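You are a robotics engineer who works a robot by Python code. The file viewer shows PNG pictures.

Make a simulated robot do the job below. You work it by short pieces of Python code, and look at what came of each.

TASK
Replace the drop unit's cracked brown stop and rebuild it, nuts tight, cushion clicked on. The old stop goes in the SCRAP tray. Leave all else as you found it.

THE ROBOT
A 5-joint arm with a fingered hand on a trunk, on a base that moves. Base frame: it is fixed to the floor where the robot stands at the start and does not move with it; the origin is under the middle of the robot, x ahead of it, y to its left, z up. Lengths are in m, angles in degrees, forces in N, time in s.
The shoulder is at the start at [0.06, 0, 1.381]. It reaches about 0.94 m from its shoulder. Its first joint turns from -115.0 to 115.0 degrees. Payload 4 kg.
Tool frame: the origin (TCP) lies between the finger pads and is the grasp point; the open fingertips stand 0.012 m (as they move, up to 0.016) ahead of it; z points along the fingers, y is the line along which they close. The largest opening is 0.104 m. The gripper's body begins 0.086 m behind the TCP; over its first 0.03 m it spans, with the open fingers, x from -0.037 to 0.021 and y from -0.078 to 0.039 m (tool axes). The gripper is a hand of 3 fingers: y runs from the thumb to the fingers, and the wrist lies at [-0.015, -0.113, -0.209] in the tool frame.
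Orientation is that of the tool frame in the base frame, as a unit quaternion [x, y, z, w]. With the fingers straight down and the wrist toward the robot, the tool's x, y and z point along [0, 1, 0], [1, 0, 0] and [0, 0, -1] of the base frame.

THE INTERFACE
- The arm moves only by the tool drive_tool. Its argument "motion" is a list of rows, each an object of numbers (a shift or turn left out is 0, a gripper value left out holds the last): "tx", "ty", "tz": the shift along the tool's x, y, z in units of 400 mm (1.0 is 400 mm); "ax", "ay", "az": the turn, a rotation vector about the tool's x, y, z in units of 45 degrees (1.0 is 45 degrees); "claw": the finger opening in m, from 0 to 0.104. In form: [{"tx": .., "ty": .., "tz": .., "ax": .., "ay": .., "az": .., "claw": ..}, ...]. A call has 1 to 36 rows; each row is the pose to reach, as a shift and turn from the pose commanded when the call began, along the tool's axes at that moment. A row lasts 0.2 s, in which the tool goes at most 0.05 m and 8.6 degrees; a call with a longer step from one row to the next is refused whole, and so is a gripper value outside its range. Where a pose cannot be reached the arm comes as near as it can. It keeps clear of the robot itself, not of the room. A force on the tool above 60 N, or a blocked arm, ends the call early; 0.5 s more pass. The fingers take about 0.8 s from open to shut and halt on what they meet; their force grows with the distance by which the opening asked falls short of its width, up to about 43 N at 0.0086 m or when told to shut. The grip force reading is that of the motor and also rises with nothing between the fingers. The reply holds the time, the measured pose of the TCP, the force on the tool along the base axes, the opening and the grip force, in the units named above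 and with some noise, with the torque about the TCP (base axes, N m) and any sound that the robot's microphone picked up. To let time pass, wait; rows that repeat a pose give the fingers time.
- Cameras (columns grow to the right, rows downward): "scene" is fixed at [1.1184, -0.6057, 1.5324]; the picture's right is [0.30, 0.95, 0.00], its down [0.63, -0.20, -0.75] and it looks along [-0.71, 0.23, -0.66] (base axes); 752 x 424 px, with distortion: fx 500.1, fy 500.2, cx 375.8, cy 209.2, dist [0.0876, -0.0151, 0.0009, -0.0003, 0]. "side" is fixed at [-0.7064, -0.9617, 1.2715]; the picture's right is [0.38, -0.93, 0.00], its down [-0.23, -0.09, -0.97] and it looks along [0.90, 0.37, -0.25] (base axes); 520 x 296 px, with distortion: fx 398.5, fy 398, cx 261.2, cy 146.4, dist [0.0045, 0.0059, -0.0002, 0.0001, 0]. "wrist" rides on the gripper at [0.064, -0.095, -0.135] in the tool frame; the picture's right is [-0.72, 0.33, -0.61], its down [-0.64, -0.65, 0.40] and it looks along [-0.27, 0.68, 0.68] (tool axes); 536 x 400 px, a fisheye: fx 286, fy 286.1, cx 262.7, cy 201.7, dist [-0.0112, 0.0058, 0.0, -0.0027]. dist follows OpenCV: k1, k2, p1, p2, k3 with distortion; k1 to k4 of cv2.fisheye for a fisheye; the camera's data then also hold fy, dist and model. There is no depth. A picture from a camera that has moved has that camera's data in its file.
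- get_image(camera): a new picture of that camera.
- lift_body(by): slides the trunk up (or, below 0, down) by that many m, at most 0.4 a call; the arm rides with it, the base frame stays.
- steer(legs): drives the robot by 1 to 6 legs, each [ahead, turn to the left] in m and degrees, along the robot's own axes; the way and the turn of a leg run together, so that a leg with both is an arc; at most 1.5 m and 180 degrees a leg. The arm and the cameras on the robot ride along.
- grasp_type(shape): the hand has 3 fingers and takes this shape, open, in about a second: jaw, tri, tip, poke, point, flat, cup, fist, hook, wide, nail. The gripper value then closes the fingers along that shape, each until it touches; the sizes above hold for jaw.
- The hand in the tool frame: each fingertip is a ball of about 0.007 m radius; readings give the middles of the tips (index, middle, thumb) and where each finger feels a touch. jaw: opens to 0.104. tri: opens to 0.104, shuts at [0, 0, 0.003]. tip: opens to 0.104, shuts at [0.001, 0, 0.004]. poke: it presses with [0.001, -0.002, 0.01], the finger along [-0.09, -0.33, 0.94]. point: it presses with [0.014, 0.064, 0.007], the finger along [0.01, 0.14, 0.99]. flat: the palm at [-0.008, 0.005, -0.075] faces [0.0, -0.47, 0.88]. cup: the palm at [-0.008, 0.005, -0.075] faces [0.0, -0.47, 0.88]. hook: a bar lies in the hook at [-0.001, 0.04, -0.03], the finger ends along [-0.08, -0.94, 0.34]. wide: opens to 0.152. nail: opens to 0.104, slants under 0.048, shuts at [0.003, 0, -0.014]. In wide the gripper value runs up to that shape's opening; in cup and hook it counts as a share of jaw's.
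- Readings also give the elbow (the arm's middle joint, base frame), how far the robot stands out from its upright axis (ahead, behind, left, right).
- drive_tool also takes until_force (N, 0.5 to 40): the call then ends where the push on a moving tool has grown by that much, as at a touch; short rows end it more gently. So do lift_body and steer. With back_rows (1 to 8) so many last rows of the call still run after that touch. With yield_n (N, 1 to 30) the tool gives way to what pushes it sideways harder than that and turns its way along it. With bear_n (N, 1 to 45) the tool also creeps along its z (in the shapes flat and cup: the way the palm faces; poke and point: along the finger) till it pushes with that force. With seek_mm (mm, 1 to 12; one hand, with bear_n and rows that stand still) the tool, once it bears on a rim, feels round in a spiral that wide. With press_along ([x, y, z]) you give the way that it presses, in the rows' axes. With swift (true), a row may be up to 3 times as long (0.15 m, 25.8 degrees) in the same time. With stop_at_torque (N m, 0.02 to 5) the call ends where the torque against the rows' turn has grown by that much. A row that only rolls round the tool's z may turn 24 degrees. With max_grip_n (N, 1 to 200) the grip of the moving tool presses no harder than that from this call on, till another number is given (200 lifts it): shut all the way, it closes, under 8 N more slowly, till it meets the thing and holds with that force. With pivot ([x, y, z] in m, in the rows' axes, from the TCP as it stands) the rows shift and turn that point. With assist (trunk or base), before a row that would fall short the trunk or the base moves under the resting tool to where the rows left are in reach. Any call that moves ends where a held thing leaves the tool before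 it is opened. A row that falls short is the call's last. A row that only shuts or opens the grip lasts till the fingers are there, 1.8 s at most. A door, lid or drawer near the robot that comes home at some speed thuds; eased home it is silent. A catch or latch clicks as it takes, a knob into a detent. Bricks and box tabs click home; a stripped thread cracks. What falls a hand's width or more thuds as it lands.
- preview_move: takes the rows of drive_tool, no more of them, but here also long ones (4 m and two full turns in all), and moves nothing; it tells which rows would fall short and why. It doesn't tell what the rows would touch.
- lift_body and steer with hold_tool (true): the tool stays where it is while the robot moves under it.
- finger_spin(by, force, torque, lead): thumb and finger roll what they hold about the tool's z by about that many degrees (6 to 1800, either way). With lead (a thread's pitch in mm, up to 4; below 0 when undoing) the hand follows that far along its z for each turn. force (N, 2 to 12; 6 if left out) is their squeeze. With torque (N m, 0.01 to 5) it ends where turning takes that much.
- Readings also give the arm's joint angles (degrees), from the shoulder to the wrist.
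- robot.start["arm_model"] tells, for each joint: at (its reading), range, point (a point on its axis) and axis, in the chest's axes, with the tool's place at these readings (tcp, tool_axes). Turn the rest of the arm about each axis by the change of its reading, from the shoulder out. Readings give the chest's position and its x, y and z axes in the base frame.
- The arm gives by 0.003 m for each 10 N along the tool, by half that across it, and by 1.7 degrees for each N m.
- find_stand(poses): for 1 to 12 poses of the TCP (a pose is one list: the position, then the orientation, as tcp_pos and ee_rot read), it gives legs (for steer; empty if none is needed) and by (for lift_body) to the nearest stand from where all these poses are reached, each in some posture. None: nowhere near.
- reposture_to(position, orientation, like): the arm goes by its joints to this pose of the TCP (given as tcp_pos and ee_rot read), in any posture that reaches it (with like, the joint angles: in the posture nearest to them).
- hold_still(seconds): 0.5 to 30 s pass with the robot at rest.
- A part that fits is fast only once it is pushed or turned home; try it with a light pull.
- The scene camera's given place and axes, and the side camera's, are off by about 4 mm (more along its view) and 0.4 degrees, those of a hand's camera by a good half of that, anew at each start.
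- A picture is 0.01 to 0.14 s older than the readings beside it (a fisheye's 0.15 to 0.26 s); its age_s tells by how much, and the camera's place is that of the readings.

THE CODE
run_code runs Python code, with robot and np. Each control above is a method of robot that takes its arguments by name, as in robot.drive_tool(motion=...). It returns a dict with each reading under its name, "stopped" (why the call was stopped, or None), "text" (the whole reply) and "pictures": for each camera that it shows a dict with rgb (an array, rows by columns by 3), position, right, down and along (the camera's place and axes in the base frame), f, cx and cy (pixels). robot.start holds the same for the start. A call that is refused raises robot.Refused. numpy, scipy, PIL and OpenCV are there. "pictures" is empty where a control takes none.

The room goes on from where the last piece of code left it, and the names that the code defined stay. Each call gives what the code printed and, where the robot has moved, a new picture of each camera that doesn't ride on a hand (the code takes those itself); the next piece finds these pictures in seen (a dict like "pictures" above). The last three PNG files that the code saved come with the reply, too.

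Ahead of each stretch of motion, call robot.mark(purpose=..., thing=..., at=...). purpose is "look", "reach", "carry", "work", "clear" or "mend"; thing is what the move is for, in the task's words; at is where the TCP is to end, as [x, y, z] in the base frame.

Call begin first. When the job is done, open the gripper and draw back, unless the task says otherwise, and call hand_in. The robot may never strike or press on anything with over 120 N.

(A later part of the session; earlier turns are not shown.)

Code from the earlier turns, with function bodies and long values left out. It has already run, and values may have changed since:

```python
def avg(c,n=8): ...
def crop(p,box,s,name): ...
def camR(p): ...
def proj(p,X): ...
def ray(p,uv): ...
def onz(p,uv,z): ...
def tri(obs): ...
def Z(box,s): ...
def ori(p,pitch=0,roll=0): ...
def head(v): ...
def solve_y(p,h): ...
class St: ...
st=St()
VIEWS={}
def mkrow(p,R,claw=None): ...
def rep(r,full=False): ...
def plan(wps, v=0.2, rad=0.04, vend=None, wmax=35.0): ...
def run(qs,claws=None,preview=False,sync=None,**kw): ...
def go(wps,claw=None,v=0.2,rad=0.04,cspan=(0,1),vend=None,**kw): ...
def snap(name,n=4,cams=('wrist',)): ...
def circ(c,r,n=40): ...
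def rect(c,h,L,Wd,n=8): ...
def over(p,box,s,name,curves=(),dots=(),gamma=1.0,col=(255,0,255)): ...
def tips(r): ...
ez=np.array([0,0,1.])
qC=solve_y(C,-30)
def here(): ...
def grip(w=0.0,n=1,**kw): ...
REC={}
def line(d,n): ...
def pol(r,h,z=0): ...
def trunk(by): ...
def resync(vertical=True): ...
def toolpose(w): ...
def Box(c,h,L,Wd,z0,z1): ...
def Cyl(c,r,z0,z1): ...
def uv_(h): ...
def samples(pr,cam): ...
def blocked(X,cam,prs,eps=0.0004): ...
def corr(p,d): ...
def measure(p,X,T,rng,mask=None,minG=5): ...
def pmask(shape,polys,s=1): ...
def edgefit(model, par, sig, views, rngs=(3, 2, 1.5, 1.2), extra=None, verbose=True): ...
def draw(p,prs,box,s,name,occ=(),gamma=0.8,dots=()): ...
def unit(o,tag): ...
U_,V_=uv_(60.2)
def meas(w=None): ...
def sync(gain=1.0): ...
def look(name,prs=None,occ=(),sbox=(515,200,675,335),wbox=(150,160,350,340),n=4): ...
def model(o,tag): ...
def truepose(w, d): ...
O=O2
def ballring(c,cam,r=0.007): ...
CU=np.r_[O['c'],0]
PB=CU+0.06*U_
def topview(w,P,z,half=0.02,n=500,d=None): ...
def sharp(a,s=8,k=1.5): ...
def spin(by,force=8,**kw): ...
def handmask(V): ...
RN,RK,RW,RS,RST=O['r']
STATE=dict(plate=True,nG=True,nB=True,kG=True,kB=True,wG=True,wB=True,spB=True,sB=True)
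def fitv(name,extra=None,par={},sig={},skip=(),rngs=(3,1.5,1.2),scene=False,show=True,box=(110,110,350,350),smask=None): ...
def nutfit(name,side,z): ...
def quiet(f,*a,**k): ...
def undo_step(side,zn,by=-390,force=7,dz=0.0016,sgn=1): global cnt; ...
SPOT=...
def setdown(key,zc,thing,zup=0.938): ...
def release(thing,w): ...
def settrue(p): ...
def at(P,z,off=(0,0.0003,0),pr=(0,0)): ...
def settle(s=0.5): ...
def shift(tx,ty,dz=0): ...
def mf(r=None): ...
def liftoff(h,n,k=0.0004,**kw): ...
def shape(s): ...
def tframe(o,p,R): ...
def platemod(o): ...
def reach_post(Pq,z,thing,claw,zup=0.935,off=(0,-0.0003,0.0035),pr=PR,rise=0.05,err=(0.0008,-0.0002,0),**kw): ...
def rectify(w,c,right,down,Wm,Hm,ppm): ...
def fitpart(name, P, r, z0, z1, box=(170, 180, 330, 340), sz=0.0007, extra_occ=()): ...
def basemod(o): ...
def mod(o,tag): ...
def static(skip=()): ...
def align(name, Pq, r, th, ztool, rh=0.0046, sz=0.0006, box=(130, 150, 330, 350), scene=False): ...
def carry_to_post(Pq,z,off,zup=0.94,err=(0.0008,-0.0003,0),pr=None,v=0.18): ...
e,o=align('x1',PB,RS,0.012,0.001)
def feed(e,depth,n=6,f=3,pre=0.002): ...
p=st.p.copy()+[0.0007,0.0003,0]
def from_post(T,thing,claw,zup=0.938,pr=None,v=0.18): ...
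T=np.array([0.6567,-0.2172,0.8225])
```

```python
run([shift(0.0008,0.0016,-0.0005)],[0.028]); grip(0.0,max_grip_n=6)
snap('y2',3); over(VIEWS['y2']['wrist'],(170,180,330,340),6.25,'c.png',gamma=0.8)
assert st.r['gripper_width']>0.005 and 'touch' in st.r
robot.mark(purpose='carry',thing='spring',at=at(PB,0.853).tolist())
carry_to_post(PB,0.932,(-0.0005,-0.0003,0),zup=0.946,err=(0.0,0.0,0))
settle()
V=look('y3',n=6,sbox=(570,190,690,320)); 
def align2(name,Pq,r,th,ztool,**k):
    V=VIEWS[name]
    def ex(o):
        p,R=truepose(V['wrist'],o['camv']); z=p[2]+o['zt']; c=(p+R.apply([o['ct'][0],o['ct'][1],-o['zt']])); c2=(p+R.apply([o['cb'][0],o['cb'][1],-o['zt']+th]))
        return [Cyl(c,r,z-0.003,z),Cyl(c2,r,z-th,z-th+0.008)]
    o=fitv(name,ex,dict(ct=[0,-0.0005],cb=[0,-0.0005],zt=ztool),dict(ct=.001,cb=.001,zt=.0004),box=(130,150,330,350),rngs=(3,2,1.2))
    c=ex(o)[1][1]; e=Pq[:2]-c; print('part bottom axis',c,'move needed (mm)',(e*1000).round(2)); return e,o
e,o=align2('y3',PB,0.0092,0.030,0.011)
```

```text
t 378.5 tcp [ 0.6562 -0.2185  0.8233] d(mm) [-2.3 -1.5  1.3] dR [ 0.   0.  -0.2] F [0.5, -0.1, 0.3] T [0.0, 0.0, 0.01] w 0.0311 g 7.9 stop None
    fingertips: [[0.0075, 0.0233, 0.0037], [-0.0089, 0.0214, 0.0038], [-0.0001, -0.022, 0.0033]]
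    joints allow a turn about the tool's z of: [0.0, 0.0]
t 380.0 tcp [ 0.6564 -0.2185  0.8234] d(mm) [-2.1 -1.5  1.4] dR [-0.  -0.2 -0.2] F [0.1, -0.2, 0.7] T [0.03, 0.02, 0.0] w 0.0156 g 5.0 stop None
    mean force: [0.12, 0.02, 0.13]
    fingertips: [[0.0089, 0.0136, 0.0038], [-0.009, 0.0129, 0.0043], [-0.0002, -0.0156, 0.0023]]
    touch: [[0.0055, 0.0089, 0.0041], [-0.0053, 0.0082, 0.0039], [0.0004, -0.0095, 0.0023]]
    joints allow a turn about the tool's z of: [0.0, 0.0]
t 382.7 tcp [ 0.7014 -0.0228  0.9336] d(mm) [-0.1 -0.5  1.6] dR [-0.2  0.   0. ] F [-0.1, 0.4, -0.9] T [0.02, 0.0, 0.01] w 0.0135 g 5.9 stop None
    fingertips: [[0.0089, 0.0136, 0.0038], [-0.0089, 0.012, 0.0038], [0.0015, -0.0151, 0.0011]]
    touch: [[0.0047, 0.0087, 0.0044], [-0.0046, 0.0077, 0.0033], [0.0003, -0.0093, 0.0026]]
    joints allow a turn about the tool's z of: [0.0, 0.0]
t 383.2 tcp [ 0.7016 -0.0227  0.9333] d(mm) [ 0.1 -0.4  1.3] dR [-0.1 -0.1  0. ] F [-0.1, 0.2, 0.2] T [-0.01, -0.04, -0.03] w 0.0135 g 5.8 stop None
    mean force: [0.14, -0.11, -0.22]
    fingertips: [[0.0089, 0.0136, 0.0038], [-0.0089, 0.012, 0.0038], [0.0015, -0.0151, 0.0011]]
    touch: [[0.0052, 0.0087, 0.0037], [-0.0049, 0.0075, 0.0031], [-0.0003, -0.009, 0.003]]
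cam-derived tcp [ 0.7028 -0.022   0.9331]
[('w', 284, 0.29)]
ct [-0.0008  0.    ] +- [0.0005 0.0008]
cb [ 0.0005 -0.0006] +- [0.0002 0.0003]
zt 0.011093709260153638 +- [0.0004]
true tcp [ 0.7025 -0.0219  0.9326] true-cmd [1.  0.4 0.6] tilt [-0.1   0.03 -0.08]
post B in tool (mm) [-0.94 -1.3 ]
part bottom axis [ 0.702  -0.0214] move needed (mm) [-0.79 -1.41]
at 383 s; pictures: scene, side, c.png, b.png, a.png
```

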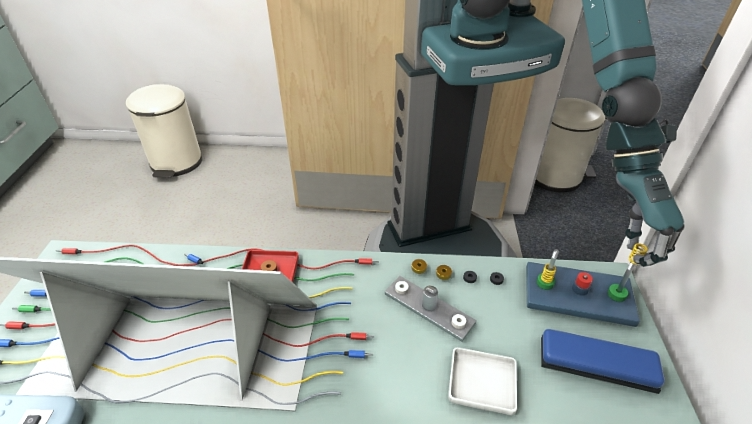

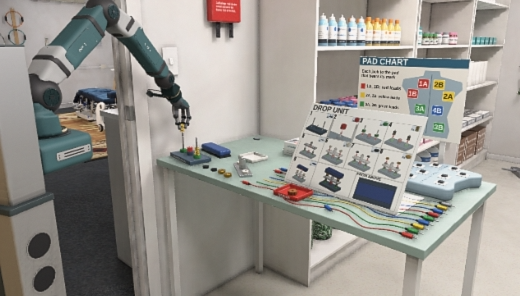

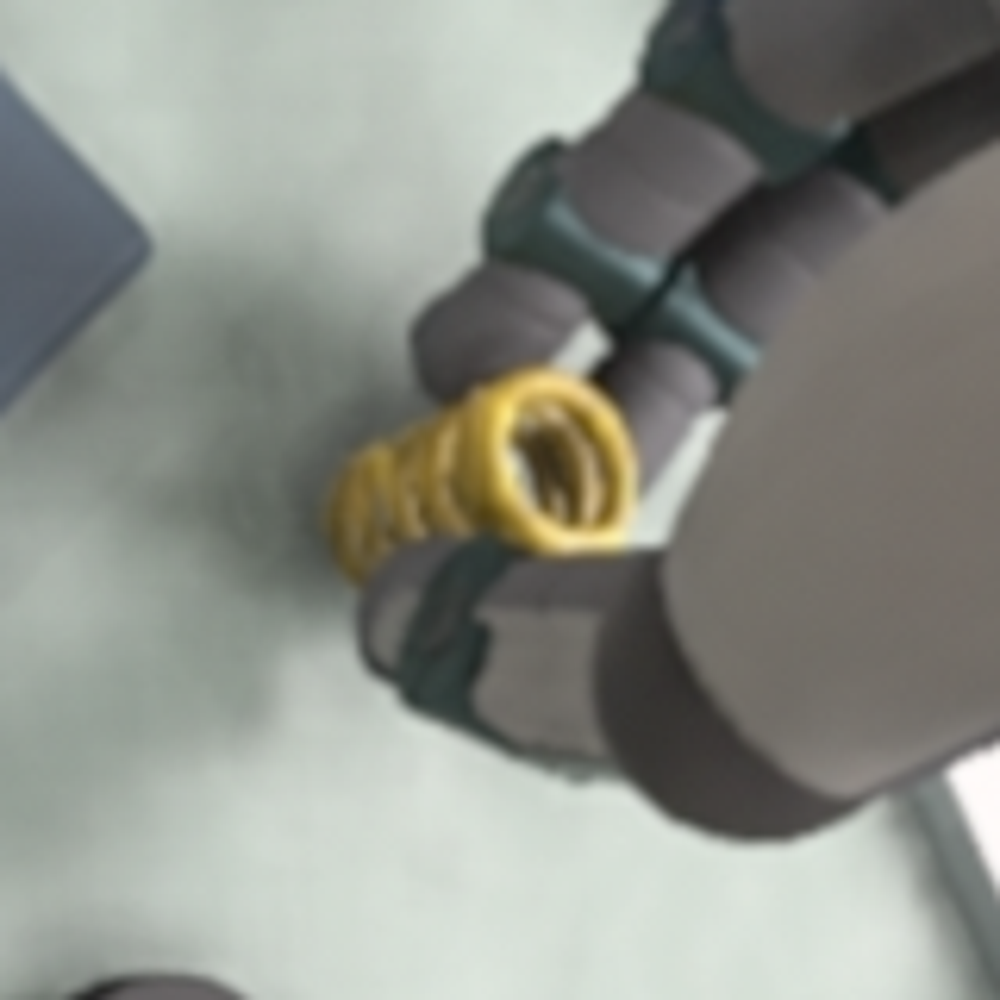

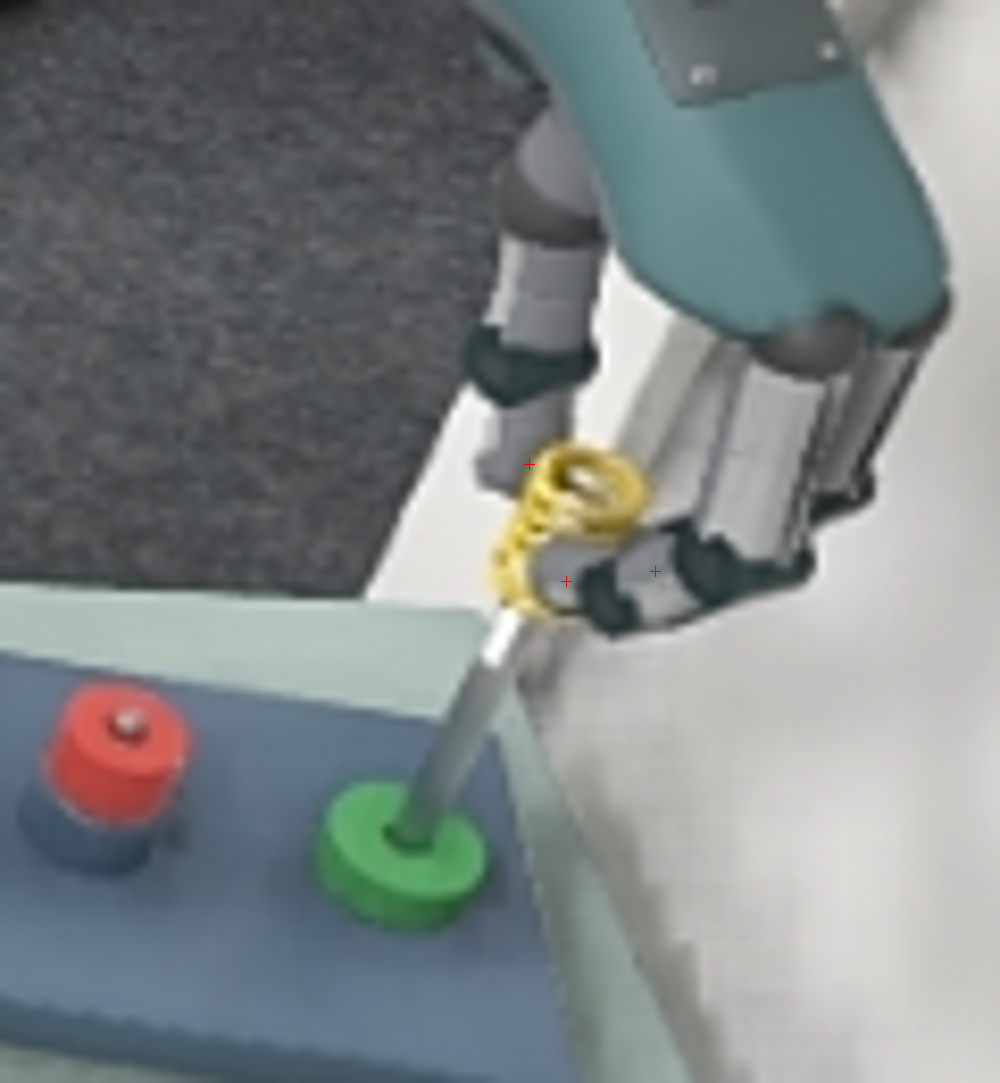

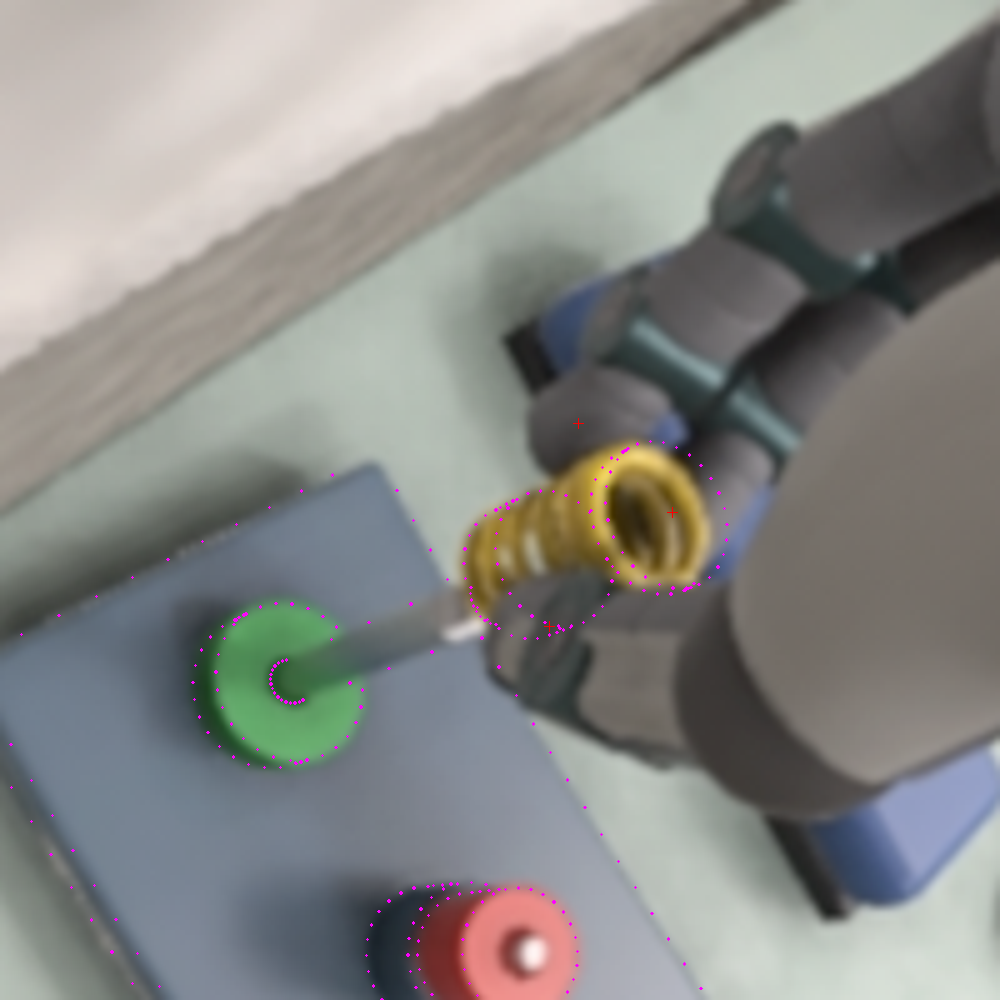

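```python
r=feed(np.array([-0.001,-0.0008]),0.030,n=7)
if not r['stopped']:
    p=st.p.copy()
    go([np.r_[p[:2],0.861]],v=0.06)
    r=run(line([0,0,-0.012],5),until_force=3)
V=look('y4',n=4,sbox=(570,210,690,340),wbox=(170,180,330,340))
```

```text
t 383.6 tcp [ 0.7001 -0.0225  0.9316] d(mm) [-0.4  0.6  1.6] dR [-0.1 -0.1  0.1] F [0.1, -0.4, 0.0] T [-0.01, 0.0, 0.0] w 0.0135 g 6.1 stop None
    fingertips: [[0.0089, 0.0136, 0.0038], [-0.0089, 0.012, 0.0038], [0.0015, -0.0151, 0.0011]]
    touch: [[0.0056, 0.0087, 0.0036], [-0.0052, 0.0077, 0.0031], [0.0005, -0.0084, 0.0024]]
    joints allow a turn about the tool's z of: [0.0, 0.0]
t 385.3 tcp [ 0.6992 -0.0247  0.9137] d(mm) [-1.3 -1.6 11.7] dR [-0.1 -0.1  0.1] F [0.4, -0.1, 0.3] T [0.01, -0.01, -0.05] w 0.0136 g 6.0 stop stopped in row 6: the force on the tool changed by as much as was asked; the commanded pose now lies on the row's line, as far along as the tool got
    fingertips: [[0.0087, 0.0115, 0.0042], [-0.0089, 0.012, 0.0038], [0.0015, -0.0151, 0.0011]]
    touch: [[0.0059, 0.0095, 0.004], [-0.0045, 0.0076, 0.0028], [-0.0007, -0.0094, 0.0028]]
    joints allow a turn about the tool's z of: [0.0, 0.0]
    stopped in row 6: the force on the tool changed by as much as was asked; the commanded pose now lies on the row's line, as far along as the tool got
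cam-derived tcp [ 0.701  -0.0244  0.9138]
at 385 s; pictures: scene, side, a.png, b.png
```

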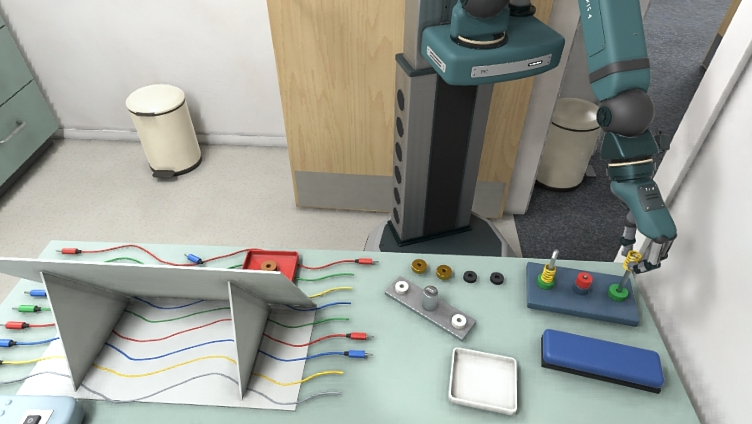

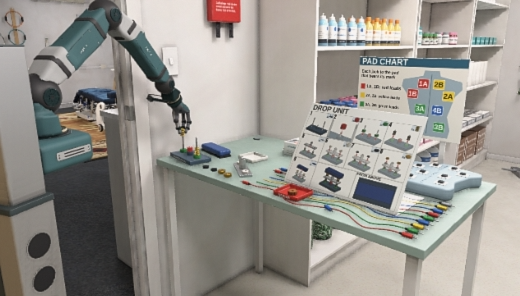

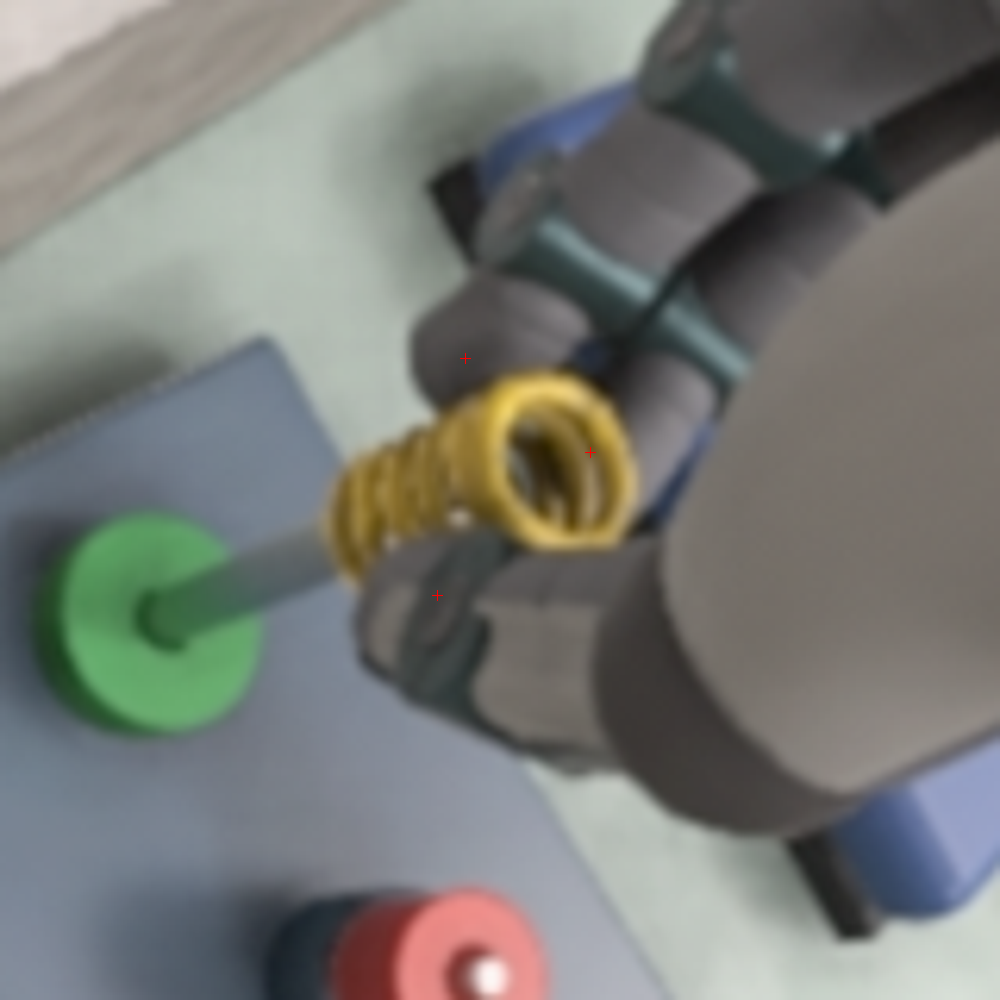

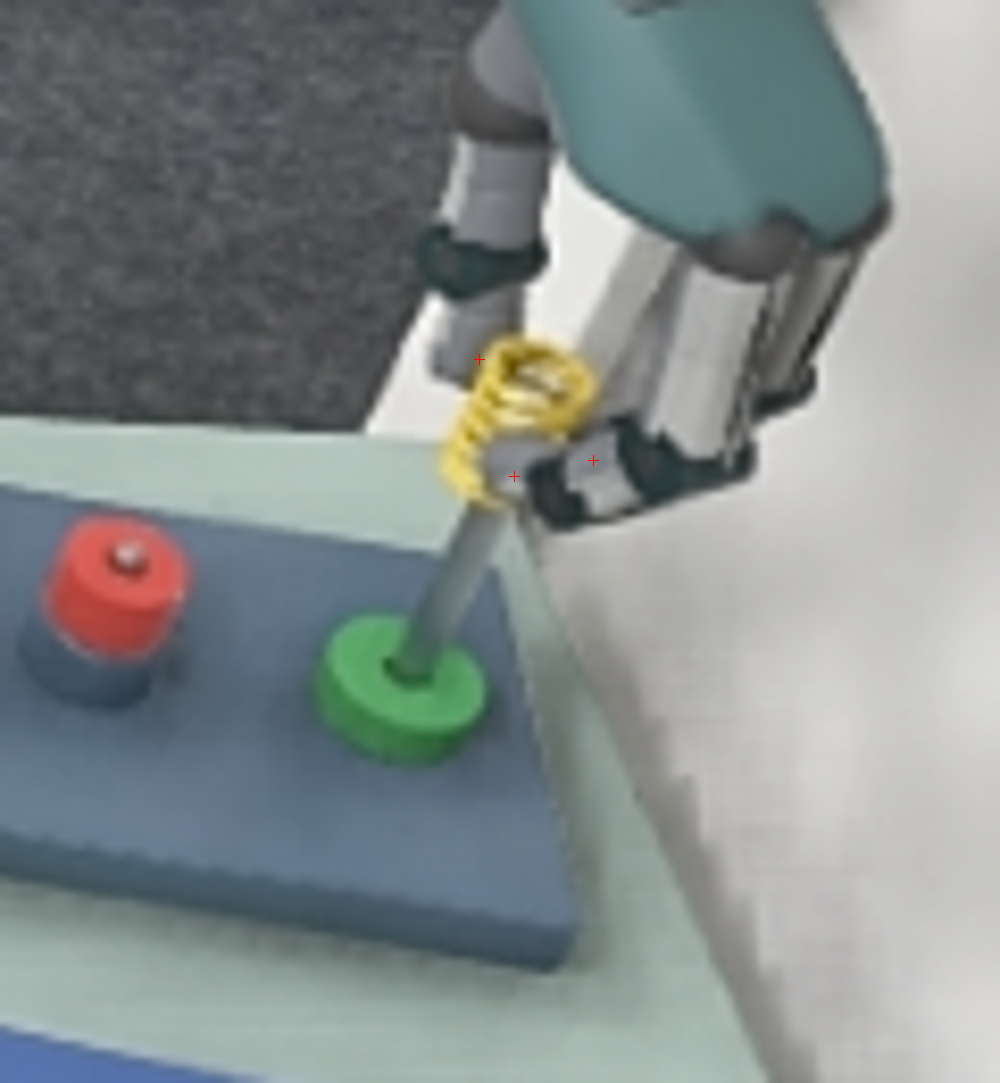

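```python
def align2(name,Pq,r,th,ztool,**k):
    V=VIEWS[name]
    def ex(o):
        p,R=truepose(V['wrist'],o['camv']); z=p[2]+o['zt']; c=(p+R.apply([o['ct'][0],o['ct'][1],-o['zt']])); c2=(p+R.apply([o['cb'][0],o['cb'][1],-o['zt']+th]))
        return [Cyl(c,r,z-0.003,z),Cyl(c2,r,z-th,z-th+0.008),Cyl(c,0.0062,z,z+0.0002)]
    o=fitv(name,ex,dict(ct=[0,0.],cb=[0,0.],zt=ztool),dict(ct=.001,cb=.001,zt=.0003),box=(150,170,330,350),rngs=(2,1.5,1.2))
    print('top',(Pq[:2]-ex(o)[0][1])*1000,'bottom',(Pq[:2]-ex(o)[1][1])*1000); return Pq[:2]-ex(o)[0][1],o
VIEWS['y4']['wrist']=avg('wrist',10)
e,o=align2('y4',PB,0.0088,0.0295,0.0087)
over(corr(avg('scene',10),O['camS']),(605,235,660,305),15,'b.png',[np.array([PB+ez*0.83,PB+ez*0.94])])
```

```text
[('w', 287, 0.29)]
ct [ 0.0002 -0.0002] +- [0.0008 0.0008]
cb [-0.      0.0006] +- [0.0002 0.0003]
zt 0.00871516230929085 +- [0.0003]
true tcp [ 0.7002 -0.0238  0.9136] true-cmd [-0.3 -0.7 -0.1] tilt [-0.18 -0.03 -0.02]
post B in tool (mm) [1.09 0.93]
top [1.1893 0.7575] bottom [0.3702 1.1597]
at 385 s; pictures: a.png, b.png
```

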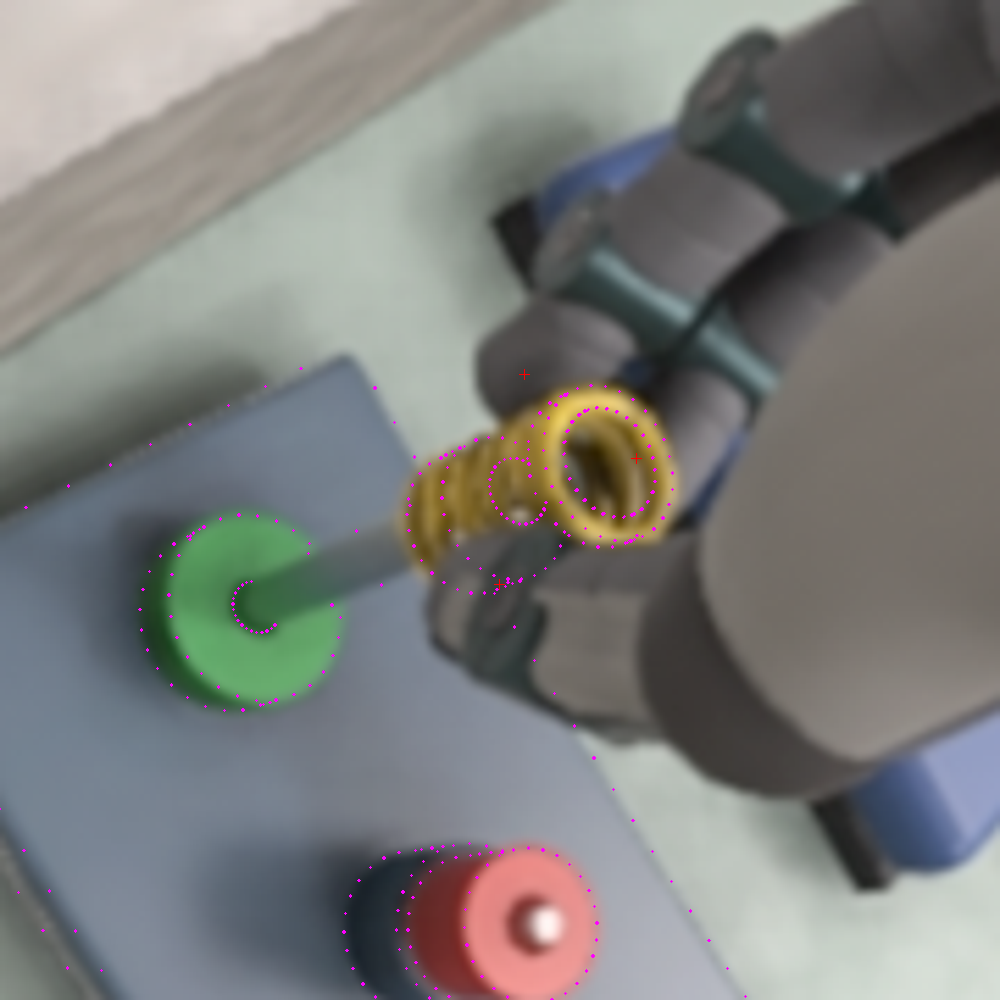

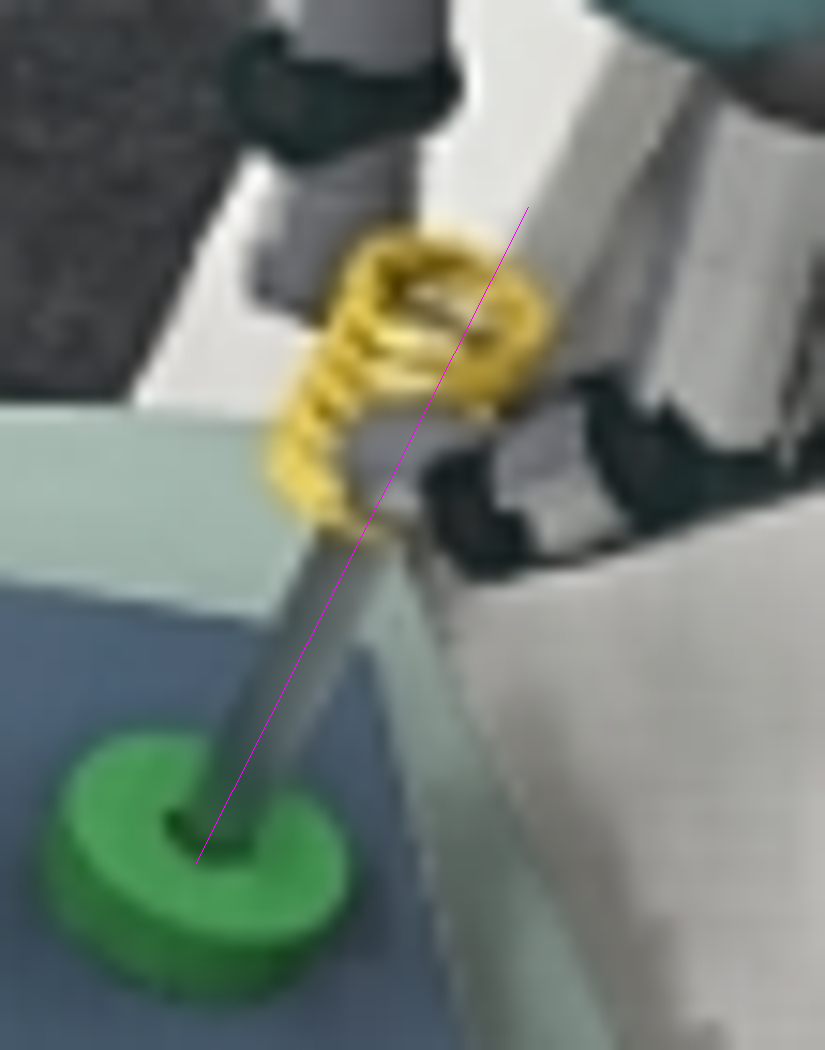

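```python
import inspect
print(st.p, st.pr, st.claw)
print(st.r['text'])
look('t0')
```

```text
[ 0.7005 -0.0231  0.9137] [0. 0.] 0.0
t: 385.3
tcp_pos: [0.6992, -0.0247, 0.9137]
ee_rot: [0.727, 0.686, 0.0, 0.001]
wrist_force: [0.4, -0.1, 0.3]
torque: [0.01, -0.01, -0.05]
gripper_width: 0.0136
grasp_force: 6.0
shape: tri
fingertips: [[0.0087, 0.0115, 0.0042], [-0.0089, 0.012, 0.0038], [0.0015, -0.0151, 0.0011]]
touch: [[0.0059, 0.0095, 0.004], [-0.0045, 0.0076, 0.0028], [-0.0007, -0.0094, 0.0028]]
joint angles: [3.5, 42.9, 0.0, 94.5, 0.0, 5.5, -0.2]
elbow: [0.3186, -0.0148, 1.3596]
joints allow a turn about the tool's z of: [0.0, 0.0]
trunk travel left (down, up): [-0.649, 0.341]
robot x, y, heading: [0.0004, 0.0051, 0.1]
stands out: [0.751, 0.286, 0.326, 0.326]
chest position: [0.0007, -0.0004, 1.1354]
chest axes: [[1.0, 0.0, -0.0002], [0.0, 1.0, 0.0], [0.0002, 0.0, 1.0]]
stopped in row 6: the force on the tool changed by as much as was asked; the commanded pose now lies on the row's line, as far along as the tool got
cam-derived tcp [ 0.701  -0.0244  0.9138]
at 385 s; pictures: a.png, b.png
```

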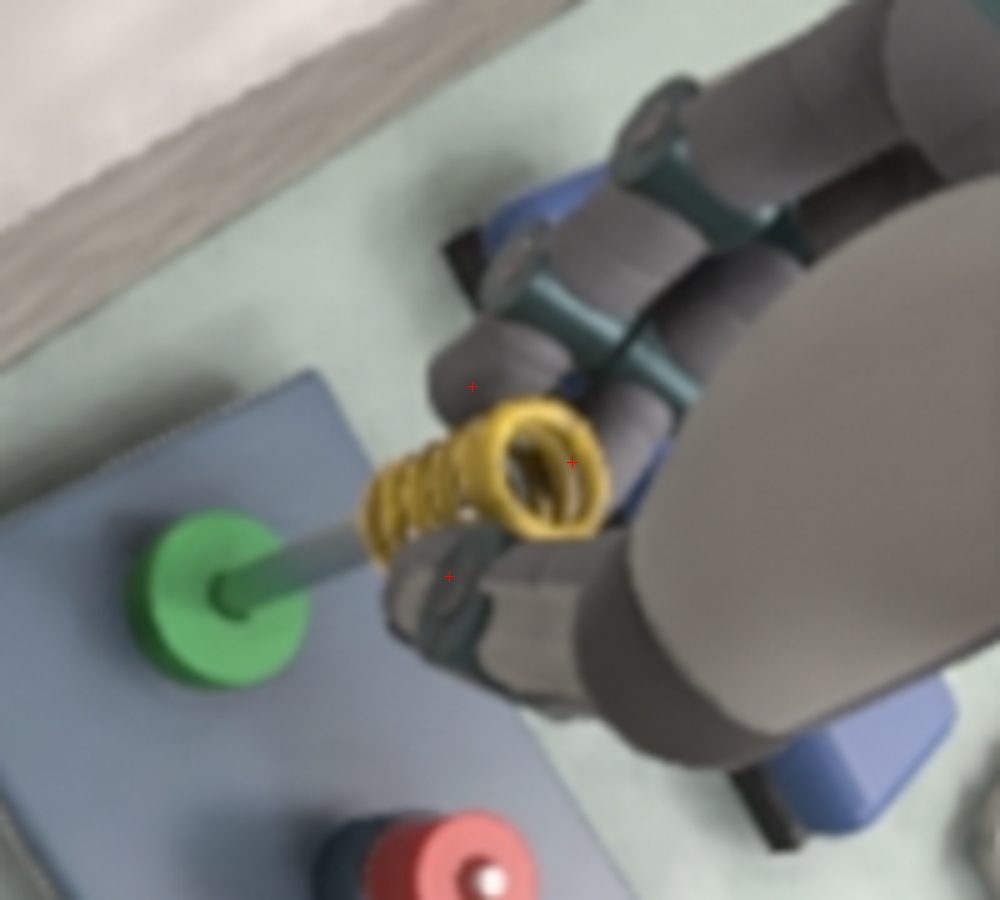

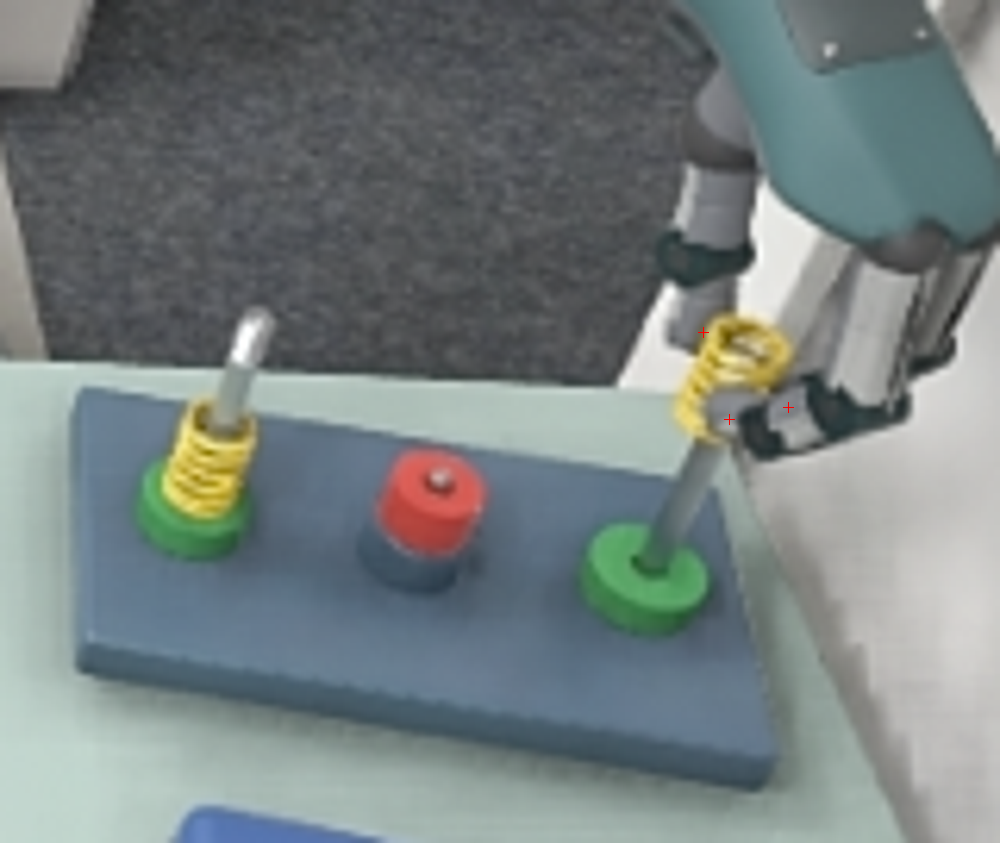

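```python
robot.mark(purpose='carry',thing='spring',at=[0.7011,-0.0228,0.855])
q=here()+np.r_[0.0009,0.001,0.0003,0,0]
run([q])
r=run(line([0,0,-0.02],6),until_force=4)
print(st.p)
```

```text
t 386.0 tcp [ 0.7006 -0.023   0.9126] d(mm) [-0.8 -0.9 -1.4] dR [-0.1 -0.1 -0. ] F [-0.3, -0.1, 0.0] T [0.01, 0.01, 0.0] w 0.0136 g 6.2 stop None
    fingertips: [[0.0087, 0.0115, 0.0042], [-0.0089, 0.012, 0.0038], [0.0015, -0.0151, 0.0011]]
    touch: [[0.005, 0.0097, 0.0036], [-0.0048, 0.0083, 0.0026], [-0.0006, -0.0094, 0.0024]]
    joints allow a turn about the tool's z of: [0.0, 0.0]
t 387.5 tcp [ 0.7016 -0.0227  0.8942] d(mm) [ 0.2 -0.6  0.2] dR [-0.1 -0.1 -0. ] F [-0.1, -0.4, 0.4] T [0.02, 0.04, 0.01] w 0.0136 g 6.4 stop None
    fingertips: [[0.0087, 0.0115, 0.0042], [-0.0089, 0.012, 0.0038], [0.0015, -0.0151, 0.0011]]
    touch: [[0.0055, 0.0091, 0.0042], [-0.0048, 0.0082, 0.0036], [-0.0003, -0.0094, 0.0035]]
    joints allow a turn about the tool's z of: [0.0, 0.0]
[ 0.7014 -0.0221  0.894 ]
at 388 s; pictures: scene, side
```

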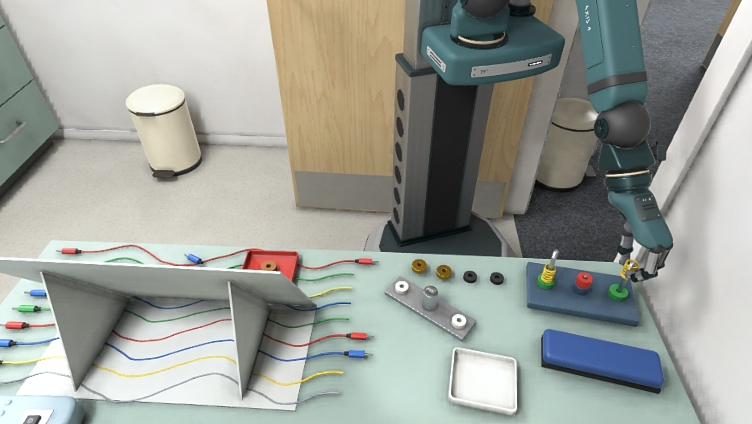

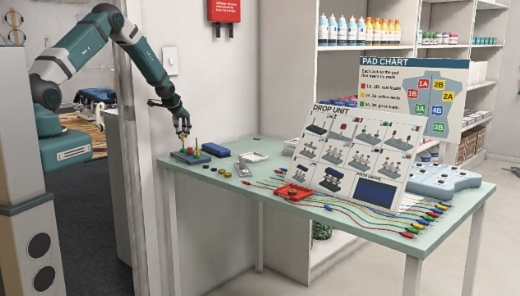

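```python
r=run(line([0,0,-0.034],4),until_force=4)
if not r['stopped']:
    r=run(line([0,0,-0.009],5),until_force=2.5)
print(st.p)
look('t1')
```

```text
t 389.3 tcp [ 0.7013 -0.0234  0.8609] d(mm) [-0.1 -1.3  0.9] dR [-0.1 -0.1 -0. ] F [-0.3, -0.3, -0.4] T [0.0, 0.02, 0.01] w 0.0142 g 6.0 stop None
    fingertips: [[0.0078, 0.0116, 0.0037], [-0.0089, 0.012, 0.0038], [-0.0008, -0.0143, 0.0023]]
    touch: [[0.005, 0.008, 0.0035], [-0.0054, 0.0075, 0.0037], [0.0005, -0.0091, 0.0022]]
    joints allow a turn about the tool's z of: [0.0, 0.0]
t 391.0 tcp [ 0.701  -0.0216  0.8557] d(mm) [-0.4  0.5  4.7] dR [-0.1 -0.1 -0. ] F [-0.6, -0.4, 1.1] T [0.03, 0.0, 0.0] w 0.0142 g 5.4 stop stopped in row 5: the force on the tool changed by as much as was asked; the commanded pose now lies on the row's line, as far along as the tool got
    fingertips: [[0.0083, 0.0118, 0.0033], [-0.0093, 0.0115, 0.0039], [-0.0001, -0.0154, 0.0034]]
    touch: [[0.0047, 0.0084, 0.0028], [-0.0053, 0.0084, 0.0031], [-0.0006, -0.0093, 0.003]]
    joints allow a turn about the tool's z of: [0.0, 0.0]
    stopped in row 5: the force on the tool changed by as much as was asked; the commanded pose now lies on the row's line, as far along as the tool got
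[ 0.7014 -0.0221  0.8557]
cam-derived tcp [ 0.6996 -0.0221  0.8541]
at 391 s; pictures: scene, side, a.png, b.png
```

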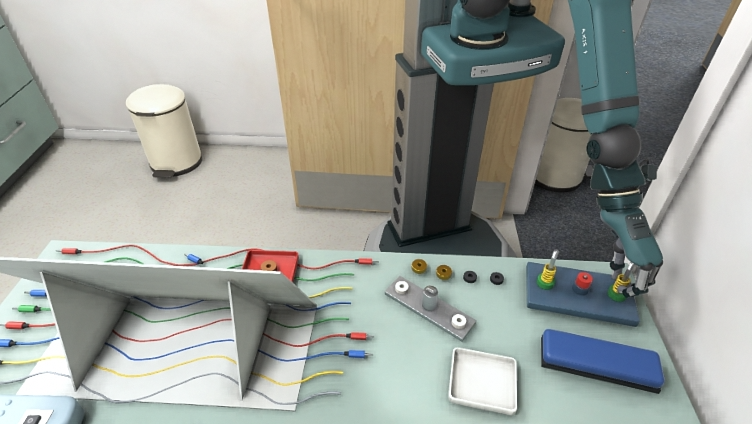

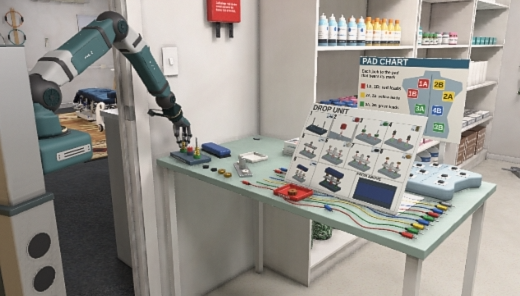

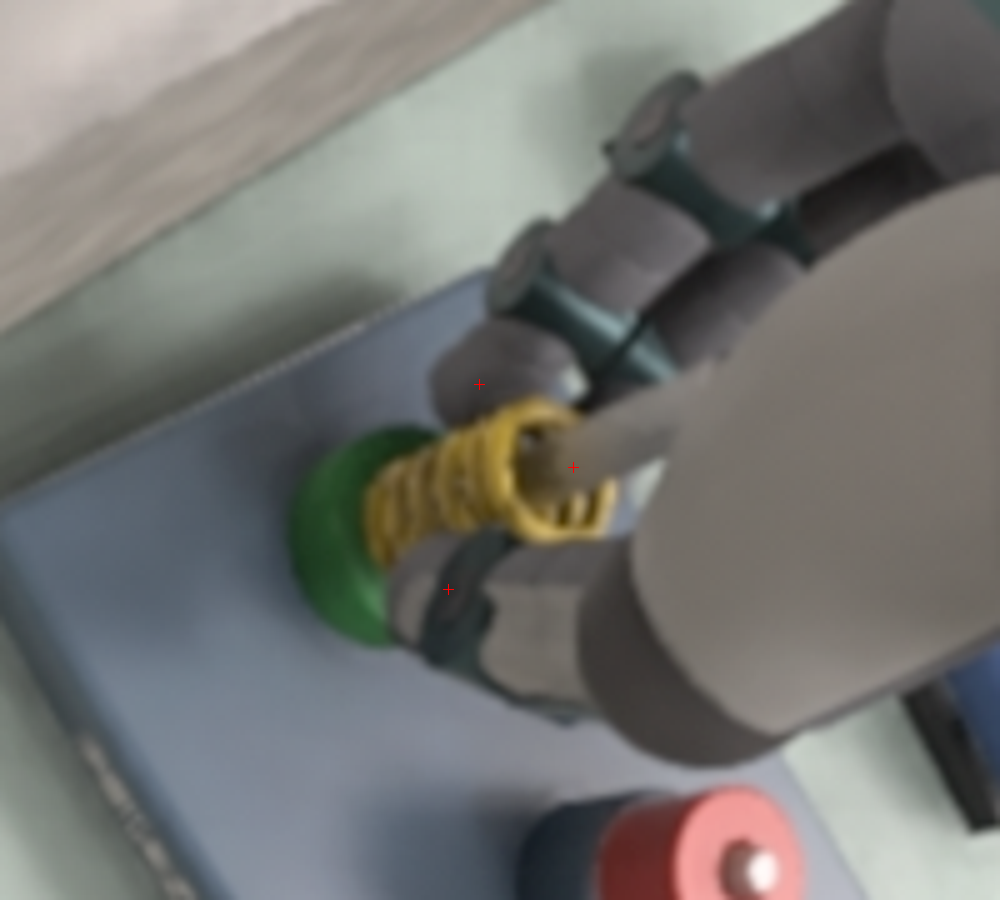

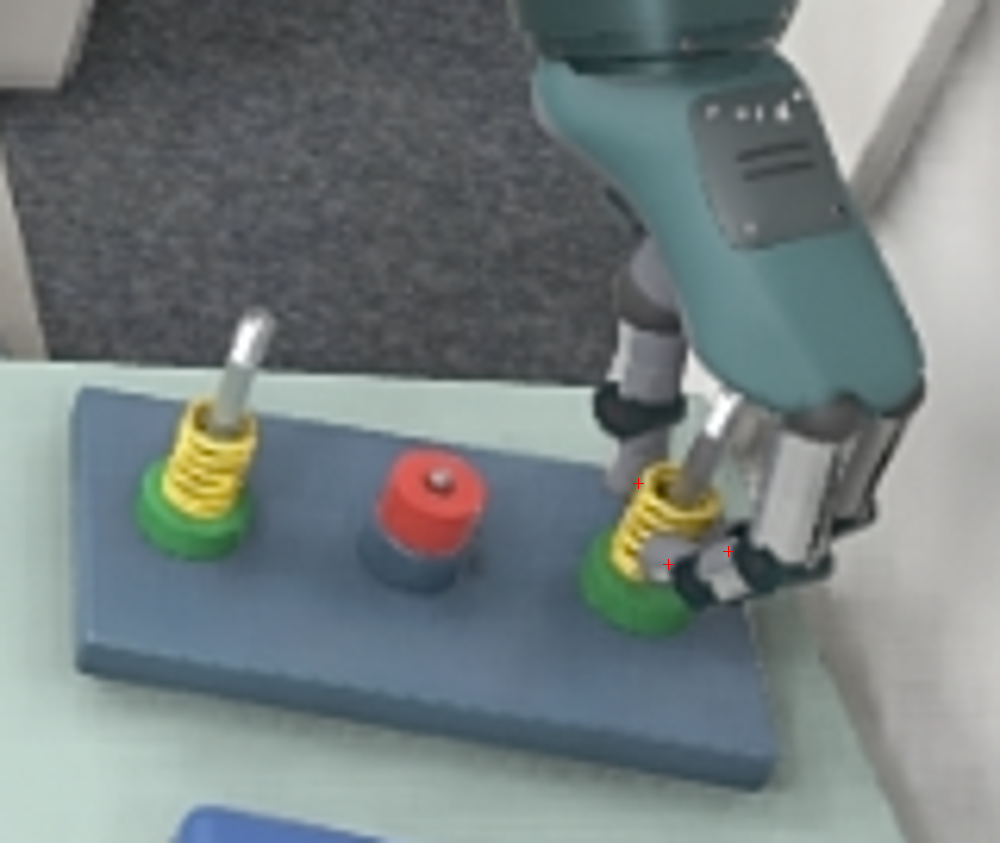

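```python
print(REC['plate_table'][0]); print(REC['plate_table'][1]['text'] if isinstance(REC['plate_table'][1],dict) else REC['plate_table'][1])
print([ (k,np.round(v['cmd'][0],4),v['r']['gripper_width']) for k,v in VIEWS.items() if k.startswith('s')])
release('spring',0.036); STATE['spB']=True
T=np.r_[REC['plate_table'][0][:2],0.8409+0.022]
from_post(T,'plate',0.046,zup=0.938)
settle()
look('t2',sbox=(370,230,530,365),wbox=(110,110,350,350))
```

```text
[ 0.6168 -0.3412  0.8405  0.      0.    ]
t: 309.3
tcp_pos: [0.617, -0.3421, 0.8405]
ee_rot: [0.877, 0.48, -0.001, 0.002]
wrist_force: [0.3, -0.7, -1.4]
torque: [-0.02, -0.01, 0.04]
gripper_width: 0.0136
grasp_force: 20.1
shape: tri
fingertips: [[0.0091, 0.0138, 0.0043], [-0.0095, 0.0142, 0.0053], [-0.0011, -0.0183, 0.0038]]
touch: [[0.006, 0.0112, 0.0043], [-0.0071, 0.0094, 0.0045], [-0.0016, -0.0132, 0.0031]]
joint angles: [32.9, 66.1, 0.0, 83.0, 0.0, -6.2, -0.3]
elbow: [0.3319, -0.1763, 1.3365]
joints allow a turn about the tool's z of: [0.0, 0.0]
trunk travel left (down, up): [-0.745, 0.245]
robot x, y, heading: [0.0004, 0.0051, 0.1]
stands out: [0.661, 0.286, 0.326, 0.386]
chest position: [0.0002, -0.0004, 1.2323]
chest axes: [[1.0, 0.0, -0.0001], [0.0, 1.0, 0.0001], [0.0001, -0.0001, 1.0]]
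stopped in row 6: the force on the tool changed by as much as was asked; the commanded pose now lies on the row's line, as far along as the tool got
Traceback (most recent call last):
  File "code72", line 2, in <module>
    print([ (k,np.round(v['cmd'][0],4),v['r']['gripper_width']) for k,v in VIEWS.items() if k.startswith('s')])
                        ~^^^^^^^
KeyError: 'cmd'
at 391 s; pictures: none, as the robot has not moved
```

```python
T=np.r_[REC['plate_table'][0][:2],0.8409]
for z in (0.957,0.84):
    run([np.r_[T[:2],z,0,0]],preview=True)
for k in ('nG','nB','kG','kB'):
    run([np.r_[SPOT[k][:2],0.8125,0,0]],preview=True)
run([np.r_[CU[:2],0.99,qC]],preview=True)
run([np.r_[0.7986,-0.1302,0.8243,qC]],preview=True)
print([ (k,np.round(v['cmd'][0],4),v['r']['gripper_width']) for k,v in VIEWS.items() if k.startswith('s') and 'cmd' in v])
```

```text
1 every row is in reach
fingertips at the last pose, as now bent (base frame): [[0.63, -0.341, 0.952], [0.62, -0.355, 0.952], [0.603, -0.333, 0.952]]
1 every row is in reach
fingertips at the last pose, as now bent (base frame): [[0.63, -0.341, 0.835], [0.62, -0.355, 0.835], [0.603, -0.333, 0.835]]
1 every row is in reach
fingertips at the last pose, as now bent (base frame): [[0.539, -0.327, 0.808], [0.528, -0.34, 0.808], [0.513, -0.317, 0.808]]
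1 every row is in reach
fingertips at the last pose, as now bent (base frame): [[0.566, -0.284, 0.808], [0.556, -0.298, 0.808], [0.538, -0.276, 0.808]]
1 every row is in reach
fingertips at the last pose, as now bent (base frame): [[0.588, -0.239, 0.808], [0.58, -0.253, 0.808], [0.561, -0.234, 0.808]]
1 every row is in reach
fingertips at the last pose, as now bent (base frame): [[0.607, -0.192, 0.808], [0.6, -0.207, 0.808], [0.579, -0.189, 0.808]]
1 every row is in reach
fingertips at the last pose, as now bent (base frame): [[0.685, -0.074, 0.988], [0.676, -0.087, 0.983], [0.658, -0.067, 0.985]]
1 every row is in reach
fingertips at the last pose, as now bent (base frame): [[0.813, -0.13, 0.822], [0.803, -0.143, 0.817], [0.786, -0.122, 0.82]]
[('s1', array([ 0.6715, -0.0739,  0.95  ]), 0.0942), ('s2', array([ 0.6694, -0.0741,  0.9065]), 0.0148), ('s3', array([ 0.6706, -0.0746,  0.9585]), 0.0143), ('s4', array([ 0.6168, -0.3412,  0.8405]), 0.0136)]
at 391 s; pictures: scene, side
```

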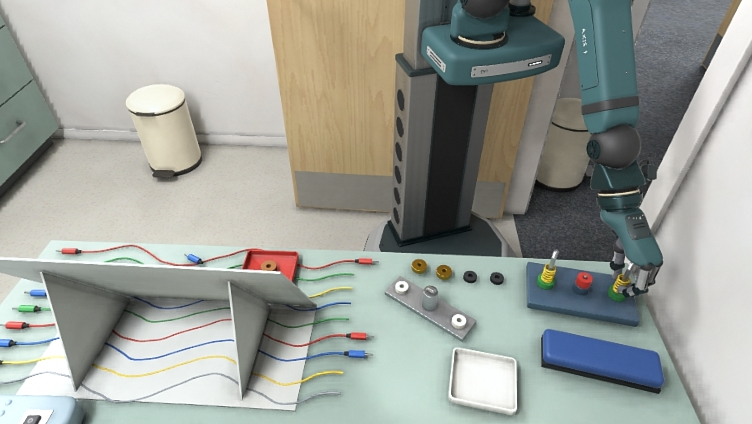

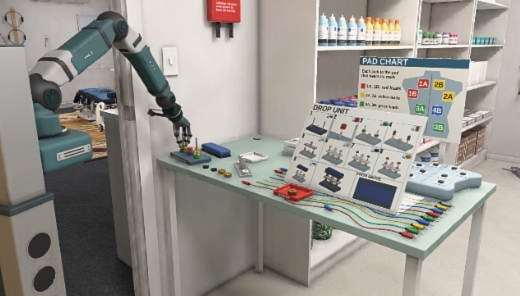

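```python
release('spring',0.036); STATE['spB']=True
T=np.r_[REC['plate_table'][0][:2],0.8409+0.028]
from_post(T,'plate',0.05,zup=0.938)
settle()
look('t2',sbox=(370,230,530,365),wbox=(110,110,350,350))
```

```text
t 392.2 tcp [ 0.701  -0.0215  0.8554] d(mm) [-0.4  0.6 -0.3] dR [-0.1 -0.1 -0. ] F [0.2, 0.2, 0.1] T [0.02, 0.0, -0.01] w 0.0363 g 0.2 stop None
    mean force: [0.17, -0.13, 0.37]
    fingertips: [[0.0083, 0.024, 0.004], [-0.0092, 0.025, 0.0044], [0.0008, -0.0267, 0.0031]]
    joints allow a turn about the tool's z of: [0.0, 0.0]
t 395.6 tcp [ 0.6158 -0.3432  0.8669] d(mm) [-1. -2. -2.] dR [ 0.1  0.1 -0. ] F [-0.1, -0.1, -0.2] T [0.02, -0.01, 0.0] w 0.0496 g 0.1 stop None
    fingertips: [[0.0091, 0.0314, 0.0042], [-0.0088, 0.0319, 0.004], [-0.0004, -0.0338, 0.0035]]
    joints allow a turn about the tool's z of: [0.0, 0.0]
t 396.1 tcp [ 0.6159 -0.3433  0.8674] d(mm) [-0.9 -2.1 -1.5] dR [ 0.1  0.1 -0. ] F [0.0, 0.3, 0.4] T [-0.02, 0.01, 0.01] w 0.0496 g 0.1 stop None
    mean force: [0.26, -0.25, 0.04]
    fingertips: [[0.0091, 0.0314, 0.0042], [-0.0088, 0.0319, 0.004], [-0.0004, -0.0338, 0.0035]]
cam-derived tcp [ 0.6159 -0.342   0.8677]
at 396 s; pictures: scene, side, a.png, b.png
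```

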